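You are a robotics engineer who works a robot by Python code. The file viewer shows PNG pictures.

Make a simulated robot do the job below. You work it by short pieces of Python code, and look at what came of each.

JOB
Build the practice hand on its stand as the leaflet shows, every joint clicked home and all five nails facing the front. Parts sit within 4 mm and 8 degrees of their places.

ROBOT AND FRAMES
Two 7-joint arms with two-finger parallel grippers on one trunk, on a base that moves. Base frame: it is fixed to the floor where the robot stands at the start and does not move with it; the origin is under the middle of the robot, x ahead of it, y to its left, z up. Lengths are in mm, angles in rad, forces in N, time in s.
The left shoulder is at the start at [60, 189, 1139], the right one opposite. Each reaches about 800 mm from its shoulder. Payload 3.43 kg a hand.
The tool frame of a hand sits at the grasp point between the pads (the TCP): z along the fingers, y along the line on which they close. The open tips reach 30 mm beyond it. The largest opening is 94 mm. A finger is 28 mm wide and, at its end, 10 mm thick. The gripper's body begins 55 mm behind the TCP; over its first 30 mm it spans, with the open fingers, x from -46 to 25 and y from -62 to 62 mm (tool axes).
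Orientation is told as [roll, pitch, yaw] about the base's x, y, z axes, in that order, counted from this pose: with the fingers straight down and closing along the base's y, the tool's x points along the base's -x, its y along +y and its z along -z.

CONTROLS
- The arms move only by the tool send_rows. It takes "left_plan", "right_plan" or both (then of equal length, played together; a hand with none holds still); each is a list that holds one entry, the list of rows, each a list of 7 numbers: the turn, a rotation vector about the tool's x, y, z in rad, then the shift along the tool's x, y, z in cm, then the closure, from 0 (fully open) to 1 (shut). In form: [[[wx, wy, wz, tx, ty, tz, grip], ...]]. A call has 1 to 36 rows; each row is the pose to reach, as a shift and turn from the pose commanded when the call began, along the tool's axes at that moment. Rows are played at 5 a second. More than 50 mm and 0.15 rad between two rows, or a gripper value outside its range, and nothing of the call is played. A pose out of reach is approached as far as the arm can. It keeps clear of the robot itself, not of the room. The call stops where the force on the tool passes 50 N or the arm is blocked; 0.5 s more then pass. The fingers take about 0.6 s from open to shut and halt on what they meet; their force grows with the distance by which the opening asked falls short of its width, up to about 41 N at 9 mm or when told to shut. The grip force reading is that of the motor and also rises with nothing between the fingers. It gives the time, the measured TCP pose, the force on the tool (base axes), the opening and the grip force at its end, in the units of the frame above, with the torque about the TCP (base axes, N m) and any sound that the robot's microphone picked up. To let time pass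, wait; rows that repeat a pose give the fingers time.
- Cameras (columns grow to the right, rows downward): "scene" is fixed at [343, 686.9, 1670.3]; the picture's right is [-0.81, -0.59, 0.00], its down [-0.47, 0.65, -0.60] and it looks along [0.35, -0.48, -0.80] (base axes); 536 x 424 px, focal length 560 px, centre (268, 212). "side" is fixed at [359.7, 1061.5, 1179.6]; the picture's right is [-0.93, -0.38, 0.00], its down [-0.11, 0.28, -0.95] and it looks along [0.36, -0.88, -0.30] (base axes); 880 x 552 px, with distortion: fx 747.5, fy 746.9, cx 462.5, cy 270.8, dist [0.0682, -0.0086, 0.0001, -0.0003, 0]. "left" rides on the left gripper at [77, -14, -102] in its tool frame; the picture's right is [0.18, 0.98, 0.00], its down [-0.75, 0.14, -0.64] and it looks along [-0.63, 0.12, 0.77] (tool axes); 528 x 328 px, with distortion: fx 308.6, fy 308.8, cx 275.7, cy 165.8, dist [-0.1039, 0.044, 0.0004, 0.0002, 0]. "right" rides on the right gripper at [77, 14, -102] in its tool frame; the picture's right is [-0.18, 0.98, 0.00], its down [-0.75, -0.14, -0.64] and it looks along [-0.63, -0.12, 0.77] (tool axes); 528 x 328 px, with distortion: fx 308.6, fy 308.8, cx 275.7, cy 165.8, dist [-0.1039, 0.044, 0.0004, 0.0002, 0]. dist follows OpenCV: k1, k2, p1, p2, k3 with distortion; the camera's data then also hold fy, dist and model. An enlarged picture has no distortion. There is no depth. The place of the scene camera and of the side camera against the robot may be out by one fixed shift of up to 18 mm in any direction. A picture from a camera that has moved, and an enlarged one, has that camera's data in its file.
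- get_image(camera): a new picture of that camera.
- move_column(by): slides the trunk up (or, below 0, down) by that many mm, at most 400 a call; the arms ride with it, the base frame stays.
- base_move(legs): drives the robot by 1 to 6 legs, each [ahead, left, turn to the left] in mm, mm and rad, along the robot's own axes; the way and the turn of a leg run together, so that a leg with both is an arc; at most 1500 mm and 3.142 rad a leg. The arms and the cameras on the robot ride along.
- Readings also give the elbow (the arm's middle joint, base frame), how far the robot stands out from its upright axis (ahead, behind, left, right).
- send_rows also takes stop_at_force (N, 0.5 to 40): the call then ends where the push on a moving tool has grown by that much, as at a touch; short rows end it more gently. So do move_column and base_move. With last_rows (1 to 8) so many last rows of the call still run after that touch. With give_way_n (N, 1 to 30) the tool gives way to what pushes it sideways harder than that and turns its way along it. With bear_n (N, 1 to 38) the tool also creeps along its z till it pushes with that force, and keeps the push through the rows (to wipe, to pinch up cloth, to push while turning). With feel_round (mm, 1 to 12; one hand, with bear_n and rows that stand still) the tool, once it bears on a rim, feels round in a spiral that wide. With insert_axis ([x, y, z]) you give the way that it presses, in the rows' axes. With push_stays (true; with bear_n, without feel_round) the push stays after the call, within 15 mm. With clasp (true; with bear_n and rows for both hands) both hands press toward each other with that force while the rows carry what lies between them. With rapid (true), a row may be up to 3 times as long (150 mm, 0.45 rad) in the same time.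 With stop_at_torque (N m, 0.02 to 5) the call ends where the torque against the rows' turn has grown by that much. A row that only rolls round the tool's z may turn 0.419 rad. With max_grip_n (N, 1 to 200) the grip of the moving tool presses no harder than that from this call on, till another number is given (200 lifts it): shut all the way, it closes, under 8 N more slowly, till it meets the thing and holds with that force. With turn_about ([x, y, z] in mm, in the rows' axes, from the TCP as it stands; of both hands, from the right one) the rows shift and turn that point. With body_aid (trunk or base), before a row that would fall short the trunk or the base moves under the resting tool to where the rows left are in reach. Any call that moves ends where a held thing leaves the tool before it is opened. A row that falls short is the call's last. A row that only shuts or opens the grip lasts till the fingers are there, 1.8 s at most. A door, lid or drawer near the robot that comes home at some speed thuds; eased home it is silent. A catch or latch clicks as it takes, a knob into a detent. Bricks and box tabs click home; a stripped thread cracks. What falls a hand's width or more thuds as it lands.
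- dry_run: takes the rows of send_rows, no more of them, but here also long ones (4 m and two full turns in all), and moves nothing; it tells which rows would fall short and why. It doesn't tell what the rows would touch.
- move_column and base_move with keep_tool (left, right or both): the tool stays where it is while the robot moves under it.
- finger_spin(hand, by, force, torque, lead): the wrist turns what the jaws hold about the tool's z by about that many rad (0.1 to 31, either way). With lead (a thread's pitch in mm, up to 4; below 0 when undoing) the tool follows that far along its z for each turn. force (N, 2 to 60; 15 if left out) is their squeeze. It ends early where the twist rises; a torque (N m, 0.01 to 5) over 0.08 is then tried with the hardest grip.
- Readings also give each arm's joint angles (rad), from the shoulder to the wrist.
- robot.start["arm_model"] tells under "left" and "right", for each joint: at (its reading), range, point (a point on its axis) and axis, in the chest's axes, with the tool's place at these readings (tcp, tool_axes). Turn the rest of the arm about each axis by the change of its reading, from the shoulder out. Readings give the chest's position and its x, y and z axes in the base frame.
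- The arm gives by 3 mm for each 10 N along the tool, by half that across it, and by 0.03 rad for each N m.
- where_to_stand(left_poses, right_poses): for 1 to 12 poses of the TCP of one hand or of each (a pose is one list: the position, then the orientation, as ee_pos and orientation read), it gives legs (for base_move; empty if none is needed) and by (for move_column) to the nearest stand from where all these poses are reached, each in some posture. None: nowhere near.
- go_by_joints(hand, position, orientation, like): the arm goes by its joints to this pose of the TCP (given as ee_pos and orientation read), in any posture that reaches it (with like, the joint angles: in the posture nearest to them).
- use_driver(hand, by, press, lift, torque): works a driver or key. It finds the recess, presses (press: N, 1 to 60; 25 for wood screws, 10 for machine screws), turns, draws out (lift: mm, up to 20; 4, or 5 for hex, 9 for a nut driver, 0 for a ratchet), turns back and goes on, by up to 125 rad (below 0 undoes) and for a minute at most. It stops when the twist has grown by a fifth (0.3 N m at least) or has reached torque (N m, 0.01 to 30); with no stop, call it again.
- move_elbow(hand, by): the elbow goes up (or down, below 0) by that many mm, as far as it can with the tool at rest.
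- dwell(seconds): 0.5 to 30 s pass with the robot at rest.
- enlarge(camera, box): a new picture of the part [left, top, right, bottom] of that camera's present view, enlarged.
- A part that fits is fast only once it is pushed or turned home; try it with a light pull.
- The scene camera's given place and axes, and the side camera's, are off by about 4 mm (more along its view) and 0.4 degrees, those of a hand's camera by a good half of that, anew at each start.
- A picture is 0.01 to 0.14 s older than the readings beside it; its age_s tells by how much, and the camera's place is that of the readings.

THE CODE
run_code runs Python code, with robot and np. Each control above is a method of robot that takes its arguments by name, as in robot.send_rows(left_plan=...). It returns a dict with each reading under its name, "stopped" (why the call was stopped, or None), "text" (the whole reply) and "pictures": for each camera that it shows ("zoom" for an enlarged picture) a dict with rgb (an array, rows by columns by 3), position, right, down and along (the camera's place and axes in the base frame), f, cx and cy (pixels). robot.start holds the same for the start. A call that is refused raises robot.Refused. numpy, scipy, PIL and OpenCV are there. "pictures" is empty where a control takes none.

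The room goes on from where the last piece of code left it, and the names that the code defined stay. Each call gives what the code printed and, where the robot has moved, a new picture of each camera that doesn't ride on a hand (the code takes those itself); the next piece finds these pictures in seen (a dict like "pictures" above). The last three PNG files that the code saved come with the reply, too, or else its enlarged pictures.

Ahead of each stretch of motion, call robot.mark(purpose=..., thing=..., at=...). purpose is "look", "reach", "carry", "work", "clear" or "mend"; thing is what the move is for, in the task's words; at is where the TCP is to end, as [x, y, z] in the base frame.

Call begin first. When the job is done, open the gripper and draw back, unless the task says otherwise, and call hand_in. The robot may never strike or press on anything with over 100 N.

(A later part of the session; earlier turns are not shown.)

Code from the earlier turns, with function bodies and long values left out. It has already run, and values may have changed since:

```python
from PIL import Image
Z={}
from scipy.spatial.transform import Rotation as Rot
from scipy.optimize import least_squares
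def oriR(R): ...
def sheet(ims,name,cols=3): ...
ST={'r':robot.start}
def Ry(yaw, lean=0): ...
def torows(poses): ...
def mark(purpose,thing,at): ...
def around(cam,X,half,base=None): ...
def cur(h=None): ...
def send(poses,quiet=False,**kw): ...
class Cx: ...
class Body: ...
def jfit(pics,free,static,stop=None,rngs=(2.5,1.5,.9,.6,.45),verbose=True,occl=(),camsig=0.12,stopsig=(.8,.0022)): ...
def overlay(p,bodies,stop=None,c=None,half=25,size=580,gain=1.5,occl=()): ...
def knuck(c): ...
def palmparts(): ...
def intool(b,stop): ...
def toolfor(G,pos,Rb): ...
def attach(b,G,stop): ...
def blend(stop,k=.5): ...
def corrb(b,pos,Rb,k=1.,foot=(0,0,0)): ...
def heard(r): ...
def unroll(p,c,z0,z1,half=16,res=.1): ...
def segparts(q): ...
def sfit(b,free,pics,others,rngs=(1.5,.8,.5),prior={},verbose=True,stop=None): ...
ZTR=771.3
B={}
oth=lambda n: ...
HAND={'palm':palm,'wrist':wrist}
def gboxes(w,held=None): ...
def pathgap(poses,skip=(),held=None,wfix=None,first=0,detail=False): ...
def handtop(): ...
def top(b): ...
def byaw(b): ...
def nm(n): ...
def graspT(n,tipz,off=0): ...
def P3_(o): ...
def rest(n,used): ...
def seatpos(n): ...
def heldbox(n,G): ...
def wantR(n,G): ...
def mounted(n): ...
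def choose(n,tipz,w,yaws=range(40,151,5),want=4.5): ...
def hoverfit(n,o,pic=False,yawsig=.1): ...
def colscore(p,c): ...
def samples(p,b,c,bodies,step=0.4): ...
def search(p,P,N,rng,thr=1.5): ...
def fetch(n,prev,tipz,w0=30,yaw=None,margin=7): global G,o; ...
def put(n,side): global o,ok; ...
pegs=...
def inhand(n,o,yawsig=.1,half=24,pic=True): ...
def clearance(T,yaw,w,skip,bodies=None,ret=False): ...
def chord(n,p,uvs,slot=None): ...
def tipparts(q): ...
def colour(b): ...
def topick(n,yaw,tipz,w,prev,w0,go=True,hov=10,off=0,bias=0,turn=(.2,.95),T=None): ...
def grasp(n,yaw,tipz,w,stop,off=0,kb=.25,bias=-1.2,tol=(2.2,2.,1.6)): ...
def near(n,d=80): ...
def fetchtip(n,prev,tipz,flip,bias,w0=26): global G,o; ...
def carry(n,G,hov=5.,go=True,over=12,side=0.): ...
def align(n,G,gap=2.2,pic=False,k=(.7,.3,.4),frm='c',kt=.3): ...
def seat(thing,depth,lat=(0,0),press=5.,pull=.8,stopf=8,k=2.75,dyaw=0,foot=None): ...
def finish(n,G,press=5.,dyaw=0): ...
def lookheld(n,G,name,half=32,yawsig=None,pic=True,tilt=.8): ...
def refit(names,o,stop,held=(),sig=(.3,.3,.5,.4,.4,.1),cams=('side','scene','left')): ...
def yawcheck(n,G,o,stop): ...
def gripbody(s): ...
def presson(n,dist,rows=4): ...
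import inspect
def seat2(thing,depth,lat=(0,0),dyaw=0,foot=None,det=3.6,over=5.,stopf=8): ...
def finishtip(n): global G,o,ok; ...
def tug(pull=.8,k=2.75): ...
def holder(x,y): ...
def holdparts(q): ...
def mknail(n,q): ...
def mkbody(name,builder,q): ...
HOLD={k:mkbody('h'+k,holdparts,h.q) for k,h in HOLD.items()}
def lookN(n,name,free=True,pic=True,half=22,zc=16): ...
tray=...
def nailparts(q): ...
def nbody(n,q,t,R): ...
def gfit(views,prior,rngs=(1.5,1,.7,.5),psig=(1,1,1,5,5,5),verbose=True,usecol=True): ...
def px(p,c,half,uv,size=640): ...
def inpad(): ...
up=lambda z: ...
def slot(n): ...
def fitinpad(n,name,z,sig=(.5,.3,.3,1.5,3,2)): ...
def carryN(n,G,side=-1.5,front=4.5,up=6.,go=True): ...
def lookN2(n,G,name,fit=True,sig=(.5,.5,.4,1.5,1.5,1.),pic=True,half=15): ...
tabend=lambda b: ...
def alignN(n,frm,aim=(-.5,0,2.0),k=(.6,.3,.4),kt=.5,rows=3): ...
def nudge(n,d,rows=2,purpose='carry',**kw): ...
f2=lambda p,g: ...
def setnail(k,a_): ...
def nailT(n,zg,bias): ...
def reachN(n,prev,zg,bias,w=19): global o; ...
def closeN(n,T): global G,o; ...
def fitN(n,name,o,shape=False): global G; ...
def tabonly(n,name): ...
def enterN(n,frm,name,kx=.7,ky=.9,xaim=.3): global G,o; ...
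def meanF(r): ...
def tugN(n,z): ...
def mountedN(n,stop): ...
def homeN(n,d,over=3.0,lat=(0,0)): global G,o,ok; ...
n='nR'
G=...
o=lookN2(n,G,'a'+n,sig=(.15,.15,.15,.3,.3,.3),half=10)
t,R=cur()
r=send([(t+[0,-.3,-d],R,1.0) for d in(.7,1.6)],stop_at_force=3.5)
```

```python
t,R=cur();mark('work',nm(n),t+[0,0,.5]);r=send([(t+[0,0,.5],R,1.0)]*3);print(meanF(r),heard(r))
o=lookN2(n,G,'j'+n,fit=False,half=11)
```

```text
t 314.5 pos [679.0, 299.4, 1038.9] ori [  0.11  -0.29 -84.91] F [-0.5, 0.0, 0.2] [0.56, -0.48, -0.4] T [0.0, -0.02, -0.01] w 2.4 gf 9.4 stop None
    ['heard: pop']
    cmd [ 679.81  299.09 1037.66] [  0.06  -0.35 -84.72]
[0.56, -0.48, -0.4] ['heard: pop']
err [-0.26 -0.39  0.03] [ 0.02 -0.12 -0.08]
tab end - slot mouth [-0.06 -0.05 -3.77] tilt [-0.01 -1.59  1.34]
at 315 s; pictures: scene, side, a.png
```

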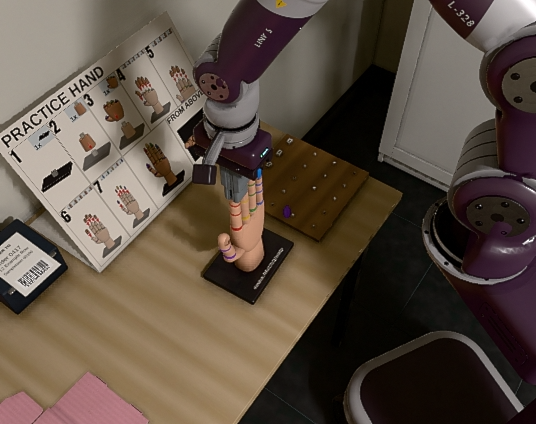

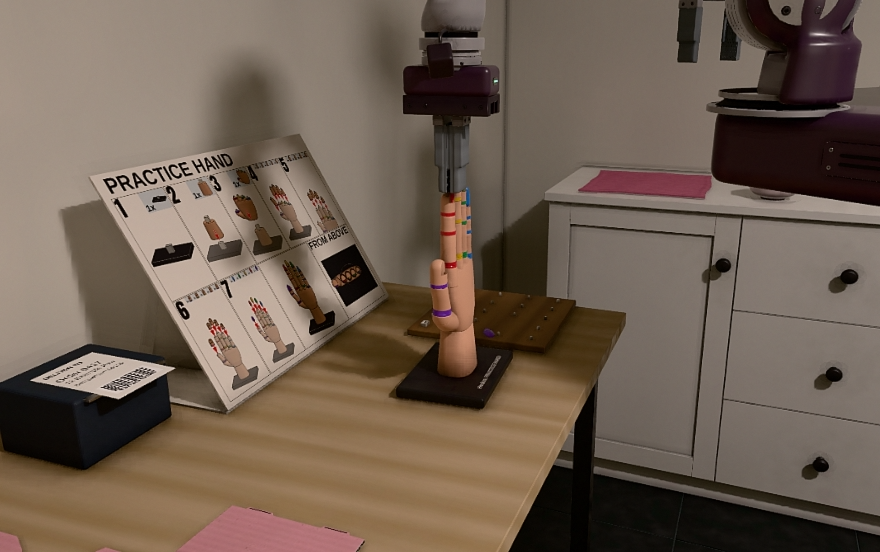

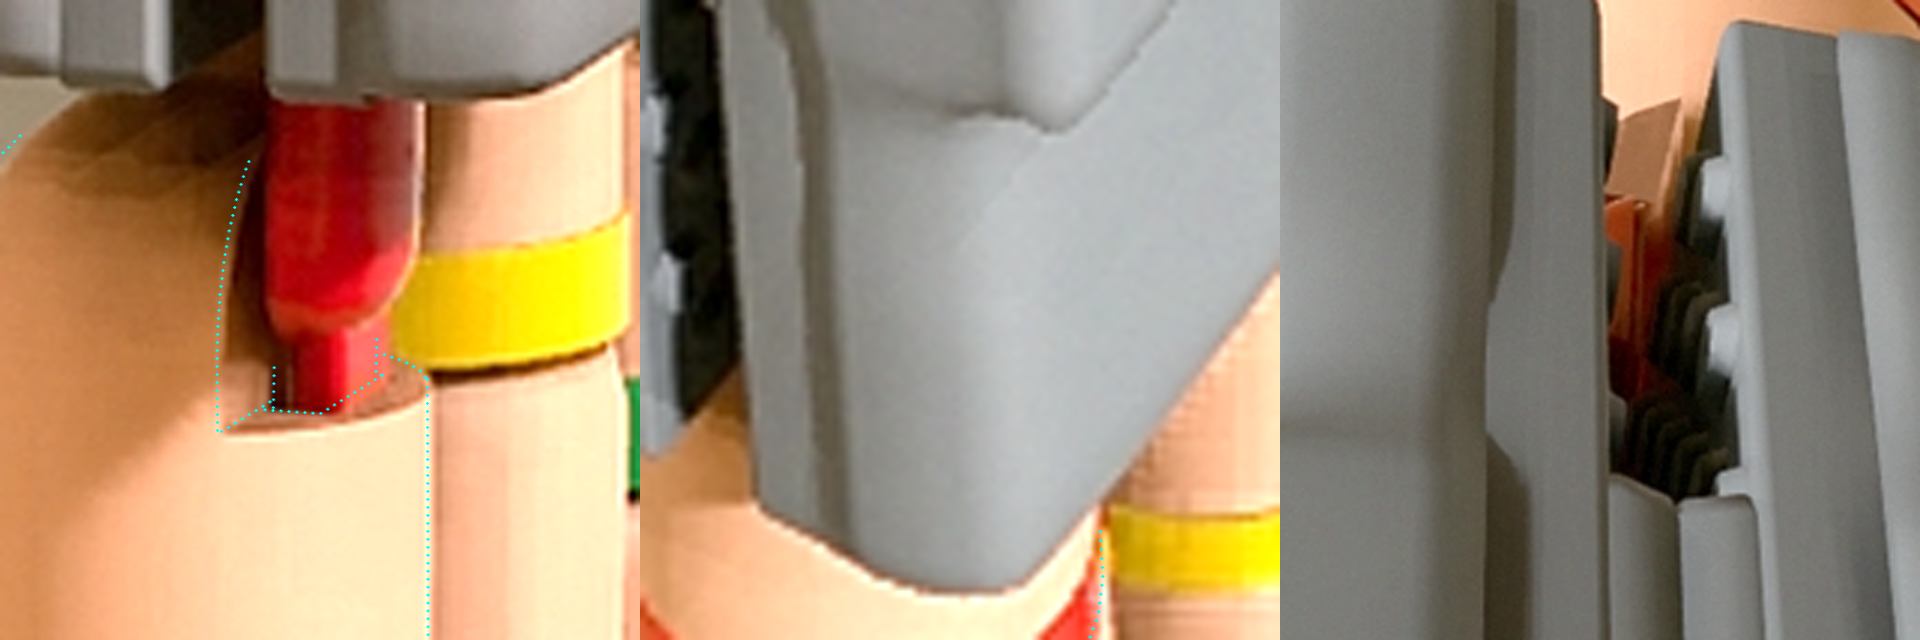

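```python
nudge(n,(.1,0,4.3),rows=3,purpose='mend');o=lookN2(n,G,'a2'+n,sig=(.1,.1,.1,.3,.3,.3),half=10)
```

```text
t 315.5 pos [678.8, 299.5, 1044.0] ori [  0.11  -0.29 -84.91] F [-0.2, -1.6, 0.3]  T [0.01, -0.01, 0.01] w 2.4 gf 9.2 stop None
    cmd [ 679.9   299.1  1041.96] [  0.06  -0.35 -84.72]
nR at [ 680.89  296.21 1002.54] tilt(rx,ry) [ 0.11 -1.84] yaw 5.28 sd [0.09 0.1  0.09] [0.3 0.3 0.3]
tool [ 679.19  299.7  1043.04] [  0.22  -0.41 -84.81] d [ 0.16  0.27 -0.89] sd [0.16 0.28 0.51]
  left:mR(92,0.08) left:nR(2,0.21) left:pP(1,0.19) left:pR(84,0.18) left:pY(22,0.39) left:palm(195,0.23) left:tP(51,0.06) left:tR(100,0.08) scene:mB(64,0.03) scene:mG(69,0.04) scene:mR(107,0.13) scene:mY(78,0.06) scene:pB(64,0.11) scene:pG(71,0.06) scene:pR(115,0.08) scene:pY(81,0.07) scene:palm(248,0.10) scene:tB(66,0.03) scene:tG(37,0.08) scene:tR(87,0.05) scene:tY(8,0.19) side:mB(58,0.05) side:mG(71,0.04) side:mR(146,0.06) side:mY(79,0.02) side:nR(32,0.26) side:pB(16,0.07) side:pG(44,0.02) side:pR(23,0.03) side:pY(48,0.08) side:tB(65,0.07) side:tG(61,0.10) side:tR(211,0.10) side:tY(55,0.06) camoff [ 0.01  0.02  0.07 -0.08  0.02  0.01 -0.02  0.  ]
in tool [-3.33  1.22 40.53] was [-3.15  1.2  40.08]
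err [-0.7   0.6   1.07] [-0.05 -0.16 -0.1 ]
tab end - slot mouth [-0.29  0.72  1.14] tilt [-0.07 -1.61  1.3 ]
at 316 s; pictures: scene, side, a.png
```

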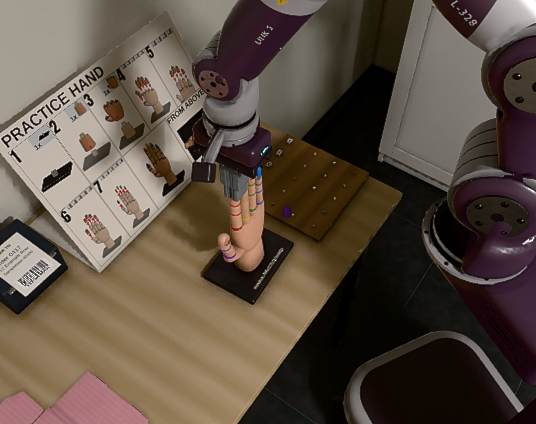

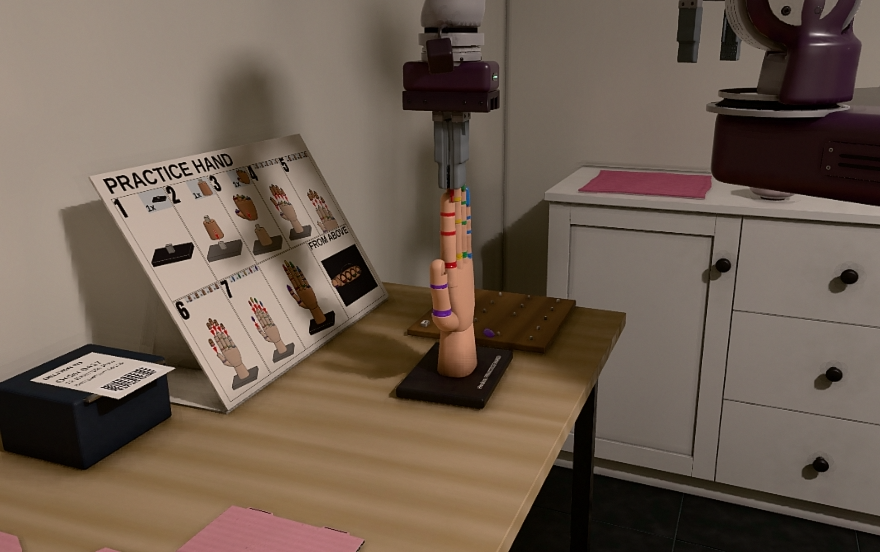

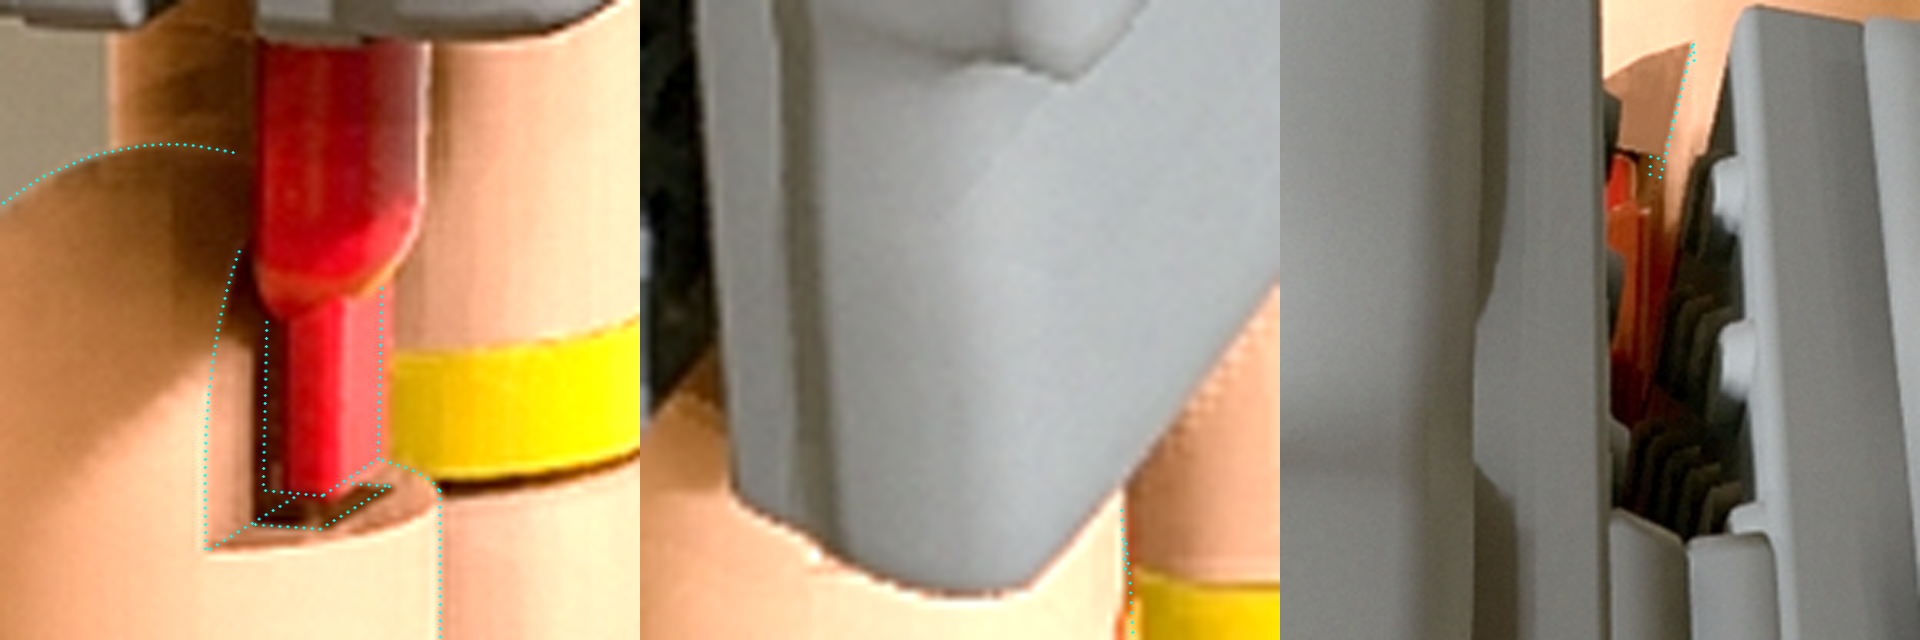

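```python
b=B[n];f,Rs=slot(n);b.t=b.t+Rs@[-.55,0,0];G=intool(b,'a2'+n);t,R=cur();mark('work',nm(n),t-[0,0,5.5])
r=send([(t+Rs@np.array(d),R,1.0) for d in((.7,-.4,.1),(1.,-.55,-.1),(1.,-.55,-1.),(1.,-.55,-2.),(1.,-.55,-3.))],stop_at_force=2.5)
o=lookN2(n,G,'e2'+n,fit=False,half=10)
```

```text
t 316.9 pos [679.9, 299.2, 1039.2] ori [  0.11  -0.29 -84.91] F [0.3, 0.0, -0.5]  T [0.0, 0.04, 0.02] w 2.4 gf 9.3 stop None
    cmd [ 680.94  298.62 1038.97] [  0.06  -0.35 -84.72]
err [-0.62  0.02 -0.18] [ 0.   -0.21 -0.1 ]
tab end - slot mouth [ 0.24 -0.38 -3.11] tilt [-0.03 -1.66  1.29]
at 317 s; pictures: scene, side, a.png
```

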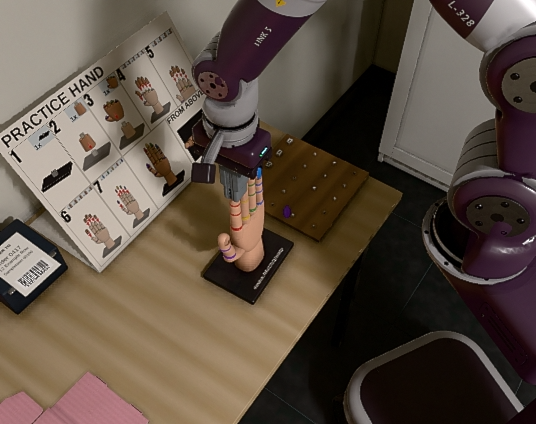

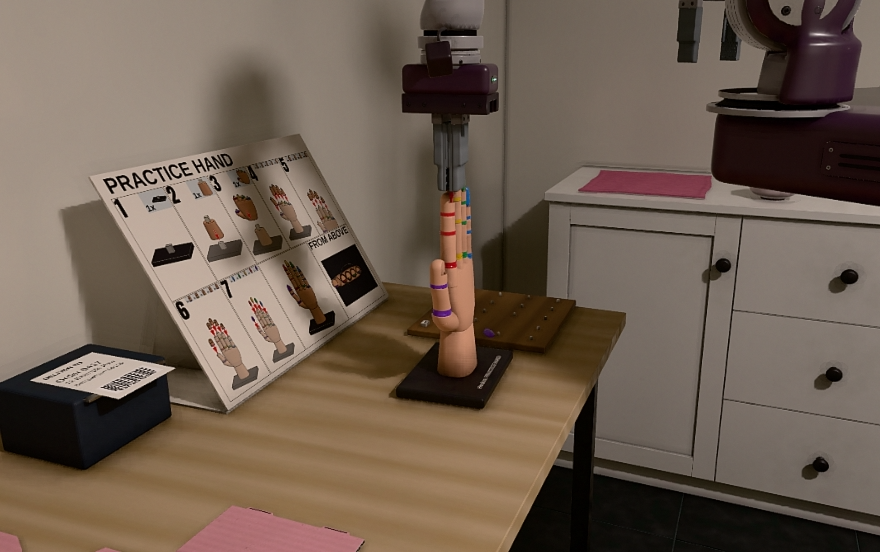

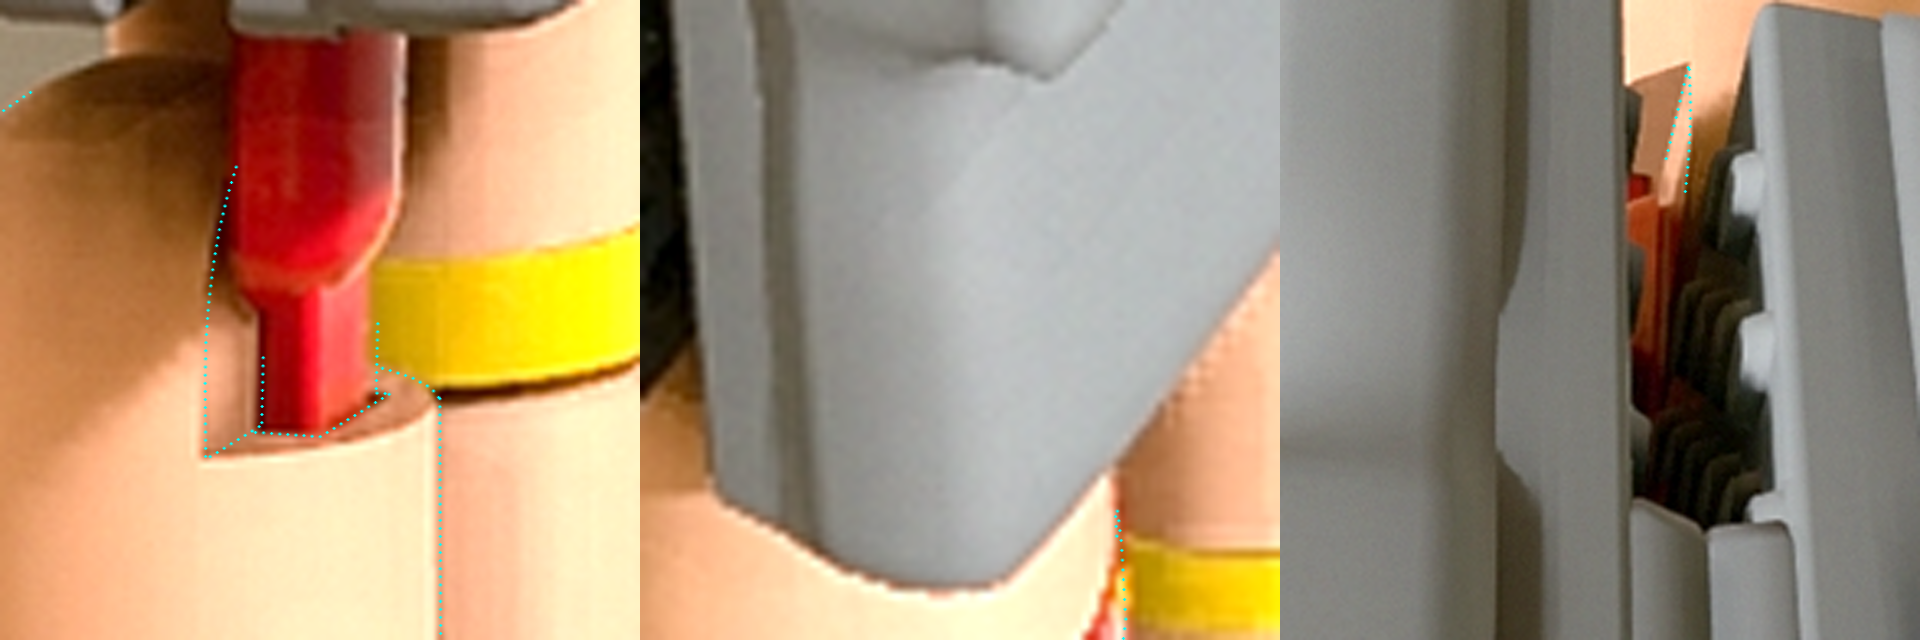

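```python
t,R=cur();mark('work',nm(n),t-[0,0,3]);d=t[2]-1032.5;t=t+[-.3,0,0]
r=send([(t-[0,0,u],R,1.0) for u in list(np.linspace(0,d,6)[1:])+[d]],stop_at_force=13)
def lightpull(n,F,k=2.15,steps=3):
    r=tugN(n,cur()[0][2]+(F+.9)/k)
    for i in range(steps):
        if heard(r) or meanF(r)[2]<-.9: break
        t,R=cur();r=send([(t+[0,0,.25],R,1.0)]*3)
    print('pull',meanF(r),heard(r));return r
if heard(r): r=lightpull(n,r['left_wrist_force'][2])
o=lookN2(n,G,'j2'+n,fit=False,half=10)
```

```text
t 318.3 pos [679.8, 299.4, 1037.0] ori [  0.11  -0.29 -84.91] F [-1.5, 0.0, 6.8]  T [-0.06, 0.1, 0.0] w 2.4 gf 8.9 stop None
    ['heard: snap']
    cmd [ 680.64  298.62 1032.5 ] [  0.06  -0.35 -84.72]
t 319.4 pos [679.4, 299.7, 1037.1] ori [  0.11  -0.46 -84.86] F [0.0, 0.2, -0.6] [0.16, -0.74, -0.35] T [-0.07, 0.01, -0.02] w 2.4 gf 9.4 stop None
    cmd [ 680.64  298.62 1036.08] [  0.06  -0.35 -84.72]
t 320.1 pos [679.3, 299.8, 1037.1] ori [  0.11  -0.46 -84.86] F [0.0, -1.1, -0.5] [-0.06, -1.67, 0.11] T [-0.08, -0.03, -0.01] w 2.4 gf 9.2 stop None
    cmd [ 680.64  298.62 1036.33] [  0.06  -0.35 -84.72]
t 320.8 pos [679.5, 299.4, 1037.1] ori [  0.11  -0.23 -84.8 ] F [-0.6, 0.3, -0.4] [-0.55, -0.16, 0.33] T [0.01, 0.01, 0.01] w 2.4 gf 9.2 stop None
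    cmd [ 680.64  298.62 1036.58] [  0.06  -0.35 -84.72]
t 321.5 pos [679.5, 299.4, 1037.2] ori [  0.11  -0.23 -84.8 ] F [0.2, -0.6, 0.1] [-0.02, -0.3, 0.29] T [-0.01, -0.01, 0.01] w 2.4 gf 9.2 stop None
    cmd [ 680.64  298.62 1036.83] [  0.06  -0.35 -84.72]
pull [-0.02, -0.3, 0.29] []
err [-0.49  0.14 -0.41] [ 0.   -0.15 -0.04]
tab end - slot mouth [ 0.02 -0.24 -5.48] tilt [-0.02 -1.61  1.35]
at 322 s; pictures: scene, side, a.png
```

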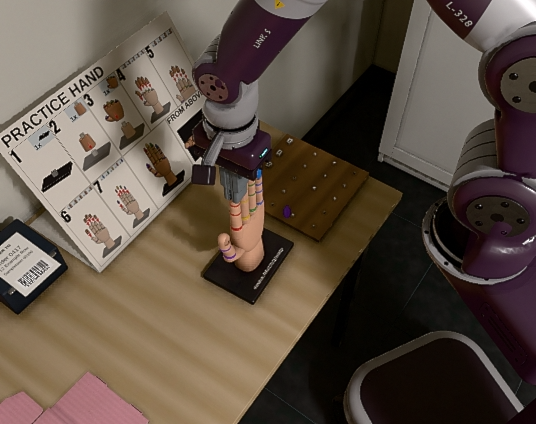

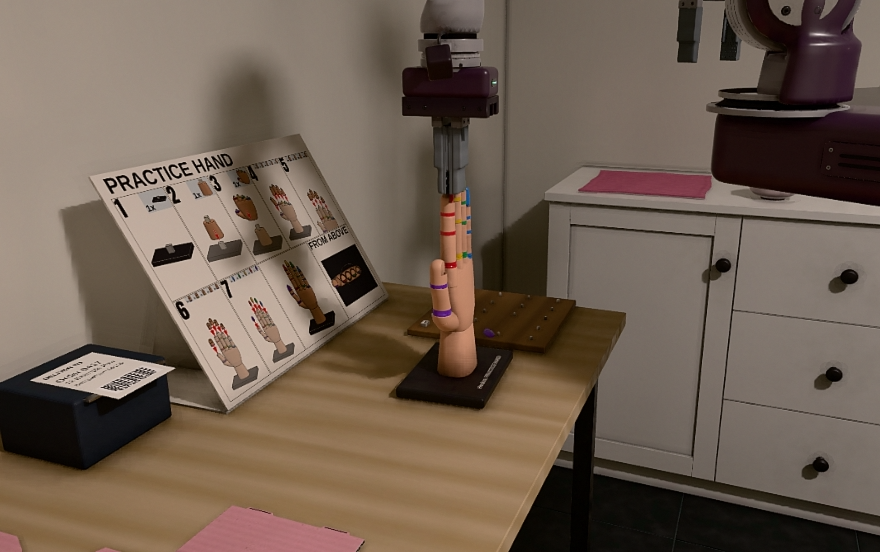

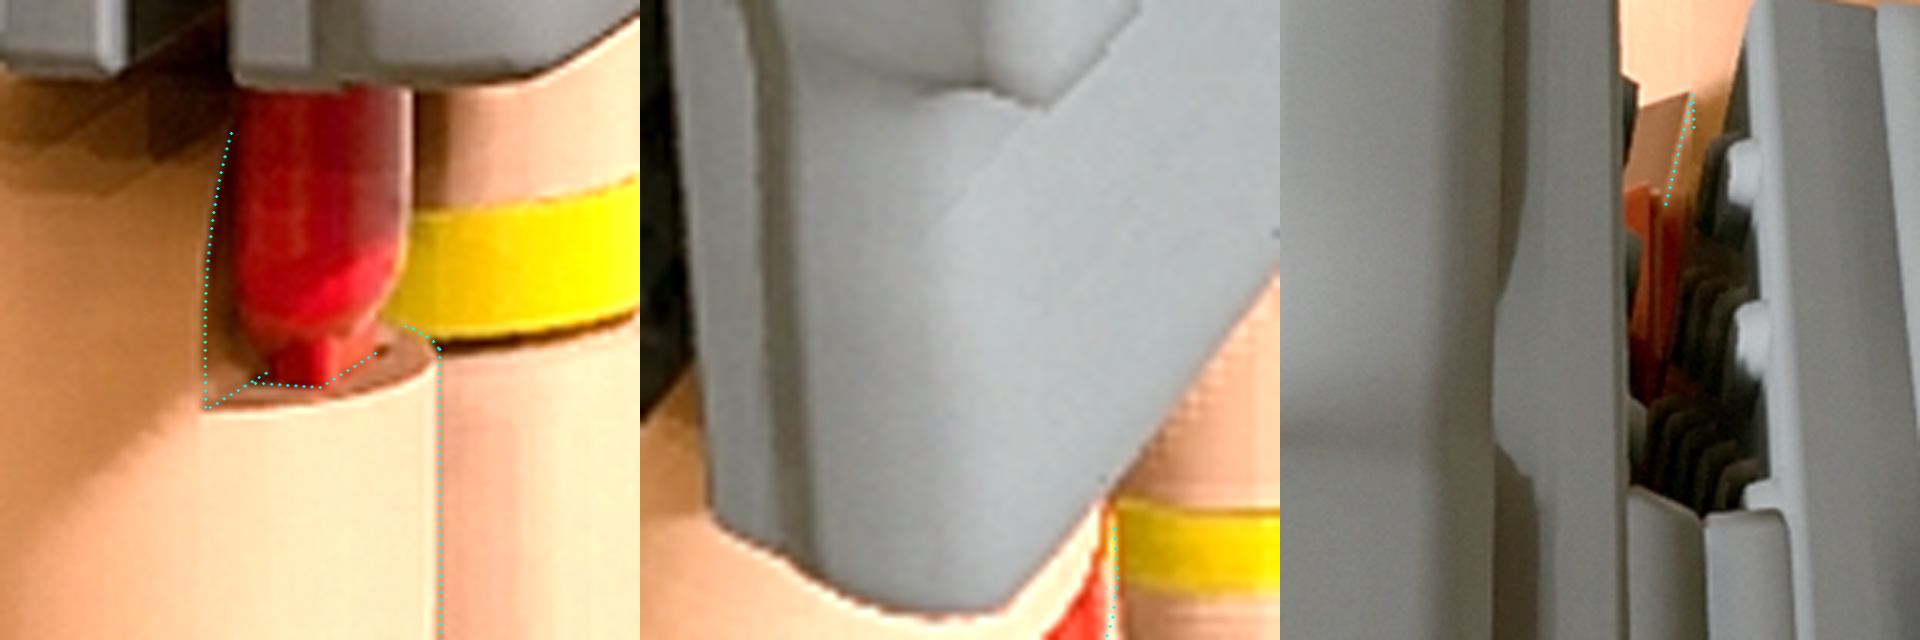

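```python
for d in(.35,.17,.15):
    t,R=cur();mark('work',nm(n),t+[0,0,d]);r=send([(t+[0,0,d],R,1.0)]*3)
    if heard(r) or meanF(r)[2]<-.8: break
print(meanF(r),heard(r));o=lookN2(n,G,'j3'+n,fit=False,half=10)
```

```text
t 322.2 pos [679.5, 299.3, 1037.2] ori [  0.11  -0.23 -84.8 ] F [-0.3, -0.2, -0.6] [-0.04, -0.09, -0.44] T [-0.01, 0.0, -0.03] w 2.4 gf 9.4 stop None
    cmd [ 680.64  298.62 1037.18] [  0.06  -0.35 -84.72]
t 322.9 pos [679.4, 299.6, 1037.2] ori [  0.06  -0.46 -84.74] F [-0.3, -1.7, -2.0] [0.1, -0.55, -1.78] T [-0.07, 0.01, 0.0] w 2.4 gf 9.4 stop None
    cmd [ 680.64  298.62 1037.35] [  0.06  -0.35 -84.72]
[0.1, -0.55, -1.78] []
err [-0.55  0.42 -0.64] [-0.13 -0.12 -0.01]
tab end - slot mouth [-0.05 -0.07 -5.19] tilt [-0.14 -1.56  1.38]
at 323 s; pictures: scene, side, a.png
```

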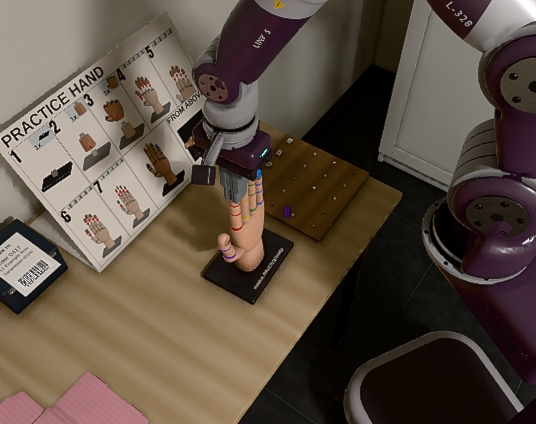

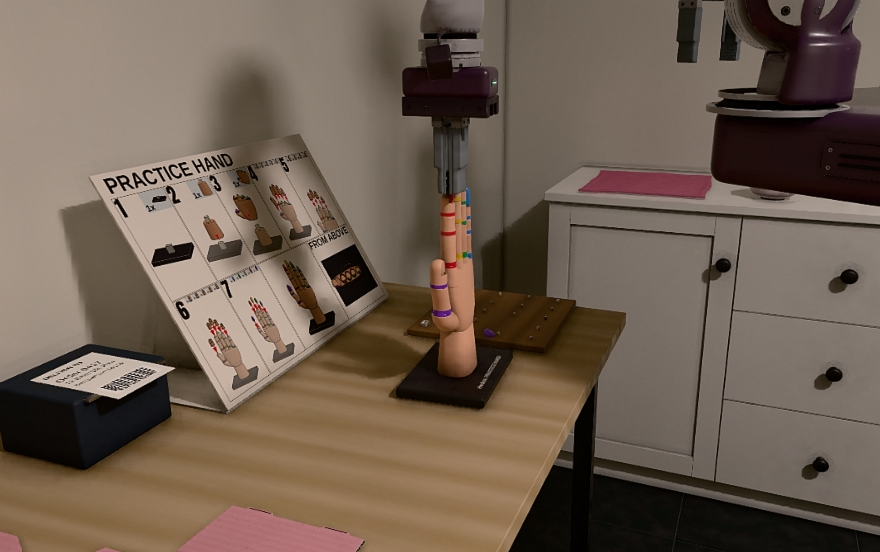

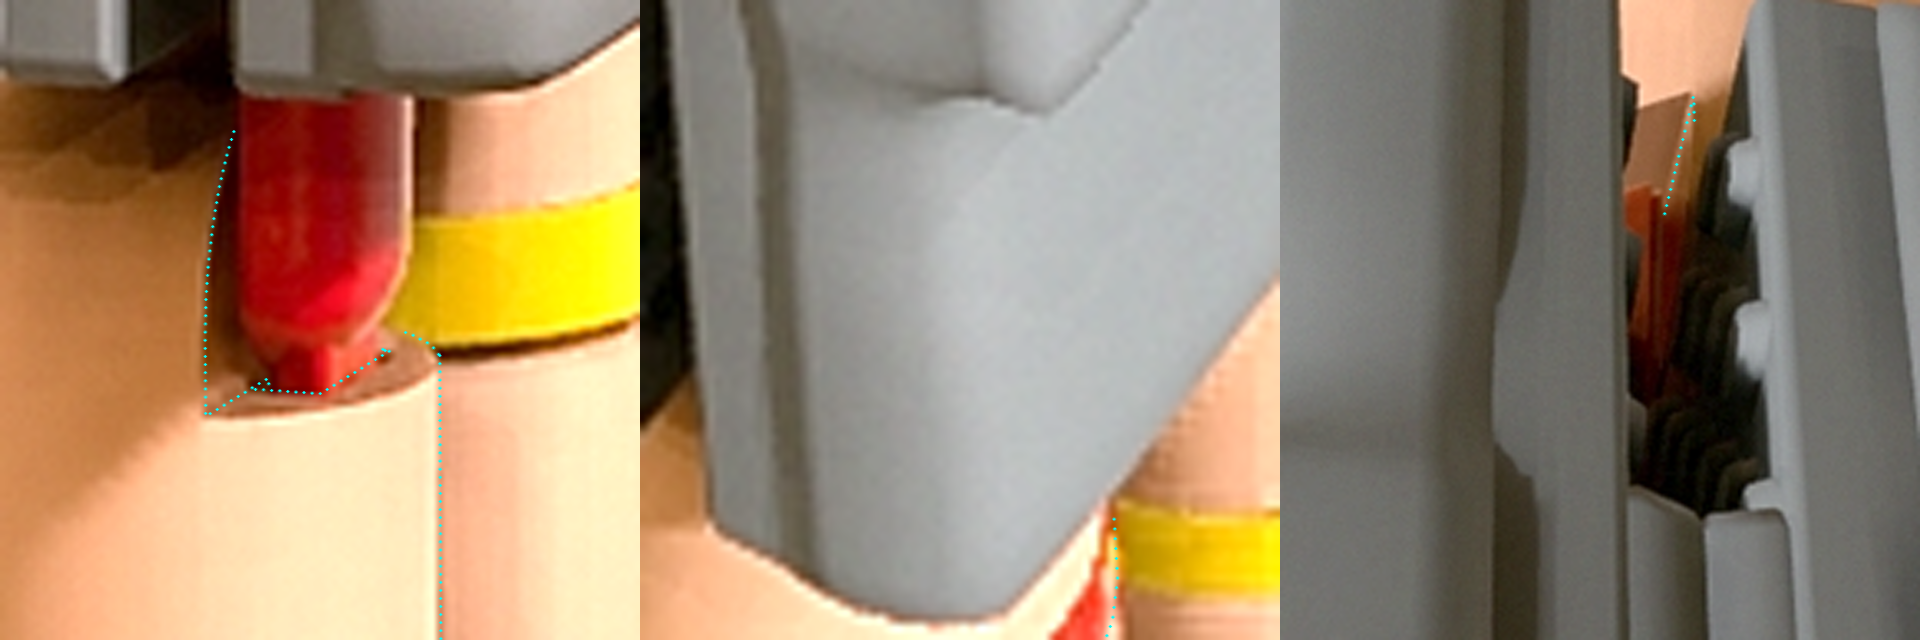

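```python
def refit_tray(stop):
    global tray
    c0=np.array([720,50,ZTR]);tray=Body('tray',[Cx(np.array(pegs.W(c.X))-c0,c.use) for c in pegs.parts]+[Cx(h.W(h.parts[0].X)-c0,True) for h in HOLD.values()],c0,np.eye(3))
    pp=[around('scene',X,60) for X in([780,30,775],[680,0,775],[680,110,775])]+[around('side',X,60) for X in([780,120,775],[660,40,775])]
    for p in pp: p['stop']=stop
    jfit(pp,[(tray,[1,1,.02,.01,.01,.5])],[],None,occl=list({**B,**HAND}.values()),rngs=(1.5,1,.6,.45),camsig=.04)
    for x in [pegs]+list(HOLD.values()): x.t=tray.t+tray.R@(x.t-c0);x.R=tray.R@x.R
refit_tray('j3nR')
b=B['nP'];DP2=[around('side',b.W([0,0,8]),20),around('scene',b.W([0,0,8]),20)]
jfit(DP2,[(b,[.7,.7,.2,1,1,2])],[pegs],None,rngs=(1.2,.8,.5),camsig=.04)
PG=np.array([pegs.W(c.X).mean(0) for c in pegs.parts]);l=(PG-b.t)@b.R;print(np.round(l[np.argsort(np.linalg.norm(l,axis=1))[:5]],1));print(b.t,b.R)
sheet([overlay(p,[b,pegs],None,b.W([0,0,8]),22,size=640,gain=2.3) for p in DP2],'a.png')
am=robot.start['arm_model']['left'];print(am);print(ST['r']['text'])
```

```text
tray at [720.64  50.22 771.31] tilt(rx,ry) [-0.   -0.01] yaw 0.15 sd [0.03 0.04 0.02] [0.01 0.01 0.01]
  scene:tray(1443,0.11) side:tray(956,0.06) camoff [-0.01 -0.01  0.   -0.01 -0.01  0.02  0.   -0.02  0.01 -0.  ]
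nP at [700.09 124.76 772.16] tilt(rx,ry) [-47.72 -31.65] yaw -7.45 sd [0.08 0.11 0.09] [0.4  0.6  0.31]
  scene:nP(169,0.06) scene:pegs(304,0.12) side:nP(113,0.08) side:pegs(619,0.06) camoff [ 0.03  0.02 -0.    0.02]
[[ -3.4  11.3  16.9]
 [ -0.9 -29.4  -8.3]
 [ -3.   32.8 -18. ]
 [ -0.5  -7.9 -43.2]
 [ -5.9  52.1  42.1]]
[700.09 124.76 772.16] [[ 0.05 -0.83 -0.55]
 [-0.01 -0.55  0.83]
 [-1.   -0.04 -0.03]]
{'at': [0.15149, 0.46478, -0.03246, 1.74952, 0.0, 0.95958, -0.15132], 'range': [[-2.25147, 2.25147], [-0.31416, 2.70526], [-0.45379, 1.65806], [0.03491, 2.56563], [-2.86234, 2.86234], [-2.00713, 0.95993], [-3.00197, 3.00197]], 'point': [[58.7, 188.4, -99.5], [58.6, 188.4, 0.5], [128.7, 199.1, 142.6], [225.4, 213.8, 272.3], [315.2, 227.5, 251.2], [464.3, 250.3, 145.9], [464.4, 250.3, 75.9]], 'axis': [[-0.0013, -0.0004, 1.0], [-0.1509, 0.9886, 0.0002], [-0.1509, 0.9886, 0.0002], [-0.1509, 0.9886, 0.0002], [-0.8105, -0.1238, 0.5725], [-0.1509, 0.9886, 0.0002], [-0.0017, -0.0004, 1.0]], 'slides': [False, False, False, False, False, False, False], 'tcp': [464.6, 250.4, -59.1], 'tool_axes': [[-1.0, 0.0, -0.0017], [0.0, 1.0, 0.0004], [0.0017, 0.0004, -1.0]]}
time: 322.9
left_ee_pos: [679.4, 299.6, 1037.2]
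left_orientation: [0.001, -0.008, -1.479]
left_wrist_force: [-0.3, -1.7, -2.0]
left_mean force: [0.1, -0.55, -1.78]
left_torque: [-0.07, 0.01, 0.0]
left_gripper_width: 2.4
left_finger_force: 9.4
left_joint angles: [0.717, 0.136, 0.637, 1.817, 0.012, 0.55, -1.695]
left_elbow: [510.2, 266.5, 1455.8]
right_ee_pos: [456.2, -151.2, 1164.4]
right_orientation: [-0.001, 0.002, -0.514]
right_wrist_force: [0.5, -0.9, 0.2]
right_mean force: [0.2, -0.25, -0.33]
right_torque: [0.01, -0.01, 0.0]
right_gripper_width: 94.0
right_finger_force: 0.0
right_joint angles: [-0.316, 0.0, 0.169, 2.105, 0.0, 0.869, 0.316]
right_elbow: [228.5, -106.9, 1516.5]
left joints allow a turn about the tool's z of: [1.222, -4.538]
trunk travel left (down, up): [-781.0, 209.0]
robot x, y, heading: [210.4, 96.6, -0.517]
stands out: [387.0, 263.0, 486.0, 270.0]
chest position: [212.5, 100.1, 1208.5]
chest axes: [[0.871, -0.4913, -0.0011], [0.4913, 0.871, -0.0009], [0.0014, 0.0002, 1.0]]
at 323 s; pictures: a.png
```

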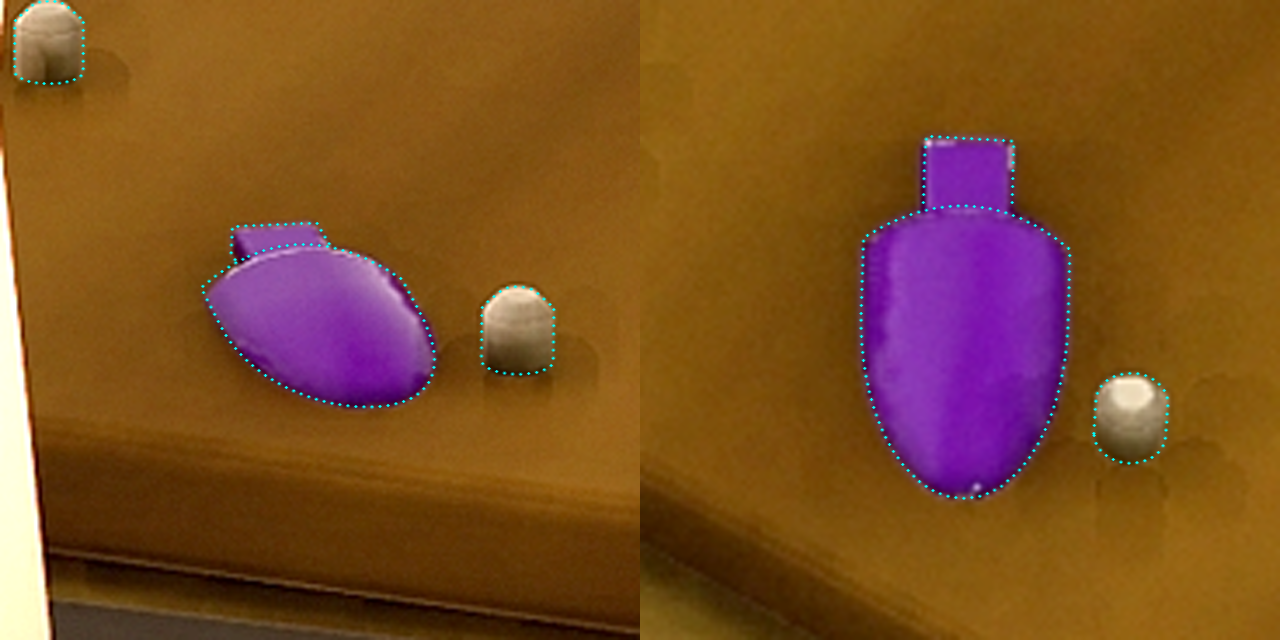

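```python
b=B['nP'];zn=b.R[:,2]*[1,1,0];zn/=np.linalg.norm(zn);yawN=np.degrees(np.arctan2(zn[1],zn[0]));print(yawN)
fP,RsP=slot('nP');ex,ey,ez=RsP.T
def Rhor(up):  # tool z along the thumb's local x; camera up (+1) or down (-1)
    x=ez*up;z=ex;return np.c_[x,np.cross(z,x),z]
for up in(-1,1):
    Rp=Ry(yawN if up<0 else yawN-180);Tp=b.t*[1,1,0]+[0,0,ZTR+30];Tf=fP+ez*16-ex*30
    t,R=cur();rv=Rot.from_matrix(R.T@Rp).as_rotvec()
    Rm=Rp@Rot.from_rotvec(.5*Rot.from_matrix(Rp.T@Rhor(up)).as_rotvec()).as_matrix()
    P=[(t+[0,0,45],R,0),(np.array([695,170,1080.]),Ry(0 if up<0 else -70),0),(Tp+[0,0,100],Rp,0),(Tp,Rp,0),(Tp+[0,0,80],Rp,0),(np.array([610,200,930.]),Rm,0),(Tf-ex*50,Rhor(up),0),(Tf,Rhor(up),0)]
    r=robot.dry_run(left_plan=[torows(P)]);print(up,r['text'],'\n')
    o_=oriR(Rhor(up));print(o_,robot.where_to_stand(left_poses=[[*map(float,Tf),*map(float,o_)],[*map(float,Tp),*map(float,oriR(Rp))]])['text'],'\n')
```

```text
123.5555855401724
-1 left hand would fall short: row 3, 4, 5, 6, 7, 8 (row 3: joint 7 at its end (1 is at the shoulder); short by 32.0 mm and 0.75 rad; another posture of the arm reaches the last pose; with body_aid the robot looks for a place from which the rows are in reach) 

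solution.py:74: UserWarning: Gimbal lock detected. Setting third angle to zero since it is not possible to uniquely determine all angles.
[ 0.13 -1.57  0.  ] legs: []
by: 0.0 

1 left hand would fall short: row 7, 8 (row 7: joint 3, 6 at its end (1 is at the shoulder); short by 107.0 mm and 1.065 rad; another posture of the arm reaches the last pose; with body_aid the robot looks for a place from which the rows are in reach) 

[3.02 1.57 0.  ] legs: []
by: 0.0
at 323 s; pictures: scene, side
```

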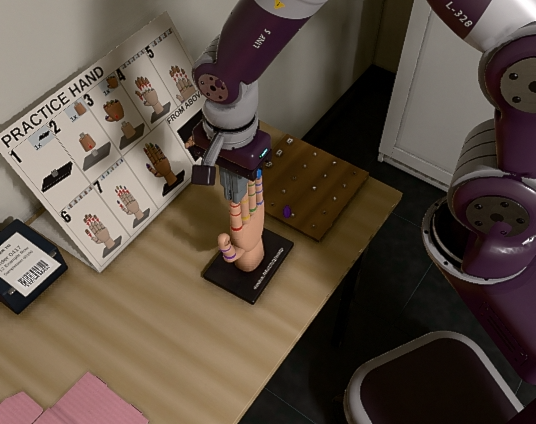

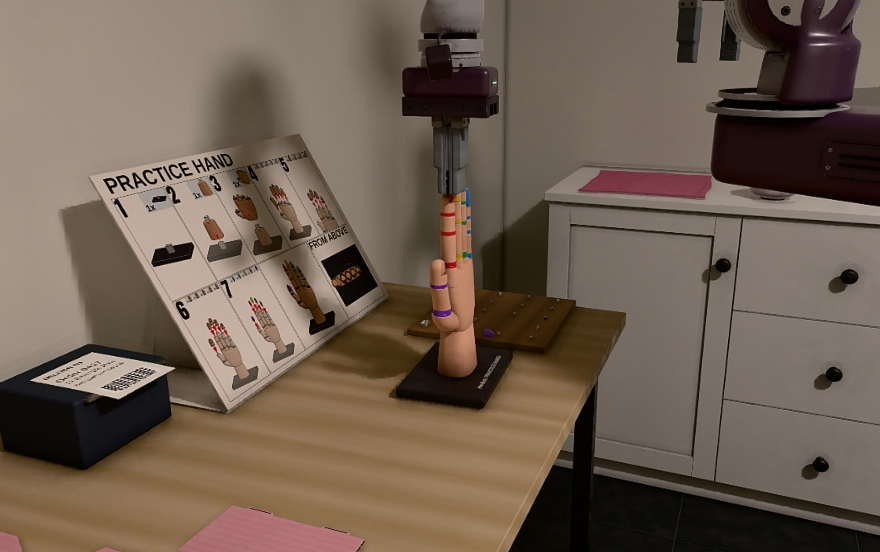

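```python
AX=np.array(am['axis']);PT=np.array(am['point']);AT=np.array(am['at']);RG=np.array(am['range'])
def chest(r=None):
    r=r or ST['r'];return np.array(r['chest position']),np.array(r['chest axes']).T
def fk(q,ch=None):
    c,C=ch or chest();Rr=np.eye(3);t=np.zeros(3);pts=[]
    for i in range(7):
        pts.append(Rr@PT[i]+t);Q=Rot.from_rotvec(AX[i]/np.linalg.norm(AX[i])*(q[i]-AT[i])).as_matrix();t=Rr@(PT[i]-Q@PT[i])+t;Rr=Rr@Q
    return c+C@(Rr@am['tcp']+t),C@Rr@np.array(am['tool_axes']).T,np.array(pts)@C.T+c
q0=np.array(ST['r']['left_joint angles']);t_,R_,pts=fk(q0);print(t_,np.degrees(oriR(R_)),pts)
def ik(T,R,q0,ch=None,wm=0.02):
    def res(q):
        t_,R_,_=fk(q,ch);u=(q-RG.mean(1))/(RG[:,1]-RG[:,0])*2
        return np.r_[(t_-T)/10,Rot.from_matrix(R_@R.T).as_rotvec()*30,wm*(q-q0),.1*u**4]
    r=least_squares(res,np.clip(q0,RG[:,0]+1e-3,RG[:,1]-1e-3),bounds=(RG[:,0],RG[:,1]));return r.x,np.linalg.norm(r.fun[:6])
c,C=chest();np.set_printoptions(precision=2,suppress=True,linewidth=200)
for dz in(0,100,200):
  for back in(0,100):
    for off in(0,40):
        q,e=ik(Tf-ex*off,Rhor(-1),np.array([1.1,1.,.9,1.8,-.5,-1.6,0.]),(c+[-back,0,dz],C));print(dz,back,off,q,round(e,3),'margin',np.minimum(q-RG[:,0],RG[:,1]-q).min().round(2),'elbow',fk(q,(c+[-back,0,dz],C))[2][3])
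```

```text
[ 678.41  300.51 1038.28] [  0.14  -0.38 -84.89] [[ 356.05  235.34 1108.77]
 [ 356.08  235.43 1208.77]
 [ 377.09  239.86 1366.12]
 [ 509.96  267.28 1455.48]
 [ 583.34  282.37 1399.94]
 [ 677.77  301.8  1243.27]
 [ 677.96  301.33 1173.28]]
0 0 0 [ 1.16  0.79  1.49  1.37 -0.58 -2.01 -0.27] 0.002 margin 0.0 elbow [ 524.6   362.18 1190.33]
0 0 40 [ 1.42  0.87  1.48  1.43 -0.89 -2.01 -0.48] 0.003 margin 0.0 elbow [ 485.88  400.33 1175.49]
0 100 0 [ 0.85  0.78  1.35  1.25 -0.22 -1.8  -0.05] 0.0 margin 0.21 elbow [ 470.83  310.83 1208.34]
0 100 40 [ 0.9   0.76  1.42  1.3  -0.28 -1.91 -0.09] 0.001 margin 0.1 elbow [ 458.83  318.79 1203.33]
100 0 0 [ 1.16  1.27  1.43  0.87 -0.56 -1.94 -0.22] 0.001 margin 0.07 elbow [ 507.09  349.03 1198.03]
100 0 40 [ 1.42  1.33  1.4   0.95 -0.85 -1.94 -0.4 ] 0.001 margin 0.06 elbow [ 471.12  381.58 1187.27]
100 100 0 [ 0.85  1.24  1.31  0.77 -0.21 -1.74 -0.04] 0.0 margin 0.27 elbow [ 454.8   305.2  1209.61]
100 100 40 [ 0.9   1.23  1.38  0.81 -0.27 -1.84 -0.07] 0.001 margin 0.17 elbow [ 441.34  311.61 1206.85]
200 0 0 [ 1.16  1.82  1.15  0.44 -0.53 -1.8  -0.13] 0.0 margin 0.21 elbow [ 473.42  323.7  1207.3 ]
200 0 40 [ 1.42  1.85  1.17  0.46 -0.81 -1.82 -0.25] 0.0 margin 0.19 elbow [ 440.66  342.88 1203.3 ]
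200 100 0 [ 0.85  1.83  0.88  0.53 -0.21 -1.66 -0.02] 0.0 margin 0.35 elbow [ 434.37  298.02 1209.69]
200 100 40 [ 0.9   1.81  1.02  0.47 -0.27 -1.73 -0.04] 0.0 margin 0.28 elbow [ 412.78  299.86 1209.7 ]
at 323 s; pictures: none, as the robot has not moved
```

```python
Rp=Ry(yawN);Rh=Rhor(-1)
for D in([-140,-50,0],[-150,-20,0],[-170,-50,0]):
    ch=(c+D,C);q=q0.copy();q[6]=2.3;out=[]
    for T_,R_ in[(Tp,Rp),(Tp+[0,0,80],Ry(90)),(np.array([640,170,930.]),Ry(30)@Rot.from_euler('y',0).as_matrix()),(Tf-ex*50,Rh),(Tf,Rh)]:
        q,e=ik(T_,R_,q,ch);print(D,q,round(e,3),'margin',np.minimum(q-RG[:,0],RG[:,1]-q).min().round(2))
    print()
print([k for k in Z]);print(seen.keys())
p=robot.get_image(camera='right')['pictures']['right'];Image.fromarray(np.clip(np.asarray(p['rgb']).astype(float)*2,0,255).astype(np.uint8)).resize((1056,656)).save('a.png')
```

```text
[-140, -50, 0] [ 0.39  1.37  0.13  1.09 -0.    0.55  2.28] 0.0 margin 0.41
[-140, -50, 0] [ 0.39  1.17  0.07  1.31 -0.    0.6   1.7 ] 0.0 margin 0.36
[-140, -50, 0] [ 0.48  0.88  0.13  1.68 -0.    0.45  0.56] 0.0 margin 0.51
[-140, -50, 0] [ 1.07  0.79  1.32  1.24 -0.43 -1.76 -0.09] 0.0 margin 0.25
[-140, -50, 0] [ 0.98  0.82  1.25  1.13 -0.34 -1.63 -0.02] 0.0 margin 0.37

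[-150, -20, 0] [ 0.33  1.43  0.08  1.02 -0.    0.62  2.34] 0.0 margin 0.34
[-150, -20, 0] [ 0.33  1.21  0.04  1.23 -0.    0.65  1.75] 0.0 margin 0.31
[-150, -20, 0] [ 0.41  0.91  0.12  1.63 -0.    0.49  0.63] 0.0 margin 0.47
[-150, -20, 0] [ 0.91  0.78  1.34  1.24 -0.28 -1.78 -0.06] 0.0 margin 0.23
[-150, -20, 0] [ 0.86  0.82  1.26  1.13 -0.22 -1.64 -0.02] 0.0 margin 0.37

[-170, -50, 0] [ 0.4   1.5   0.03  0.92 -0.    0.69  2.27] 0.001 margin 0.27
[-170, -50, 0] [ 0.4   1.27  0.01  1.14 -0.    0.72  1.69] 0.001 margin 0.24
[-170, -50, 0] [ 0.48  0.96  0.09  1.55 -0.    0.54  0.56] 0.0 margin 0.42
[-170, -50, 0] [ 1.    0.81  1.28  1.19 -0.36 -1.69 -0.05] 0.0 margin 0.31
[-170, -50, 0] [ 0.94  0.86  1.21  1.06 -0.3  -1.56  0.  ] 0.0 margin 0.45

['side_trayL', 'side_trayR', 'scene_tray', 'side_palm', 'side_wrist', 'scene_pw', 'L_stand', 'L_tray', 'R_tray', 'side_stand', 'scene_stand', 'side_grip', 'L_nails', 'side_grip2', 'scene_grip2', 'side_h1', 'scene_h1', 'L_h1w', 'L_h1p', 'L_h1f', 'side_h4', 'scene_h4', 'L_h4']
dict_keys(['scene', 'side'])
at 323 s; pictures: a.png
```

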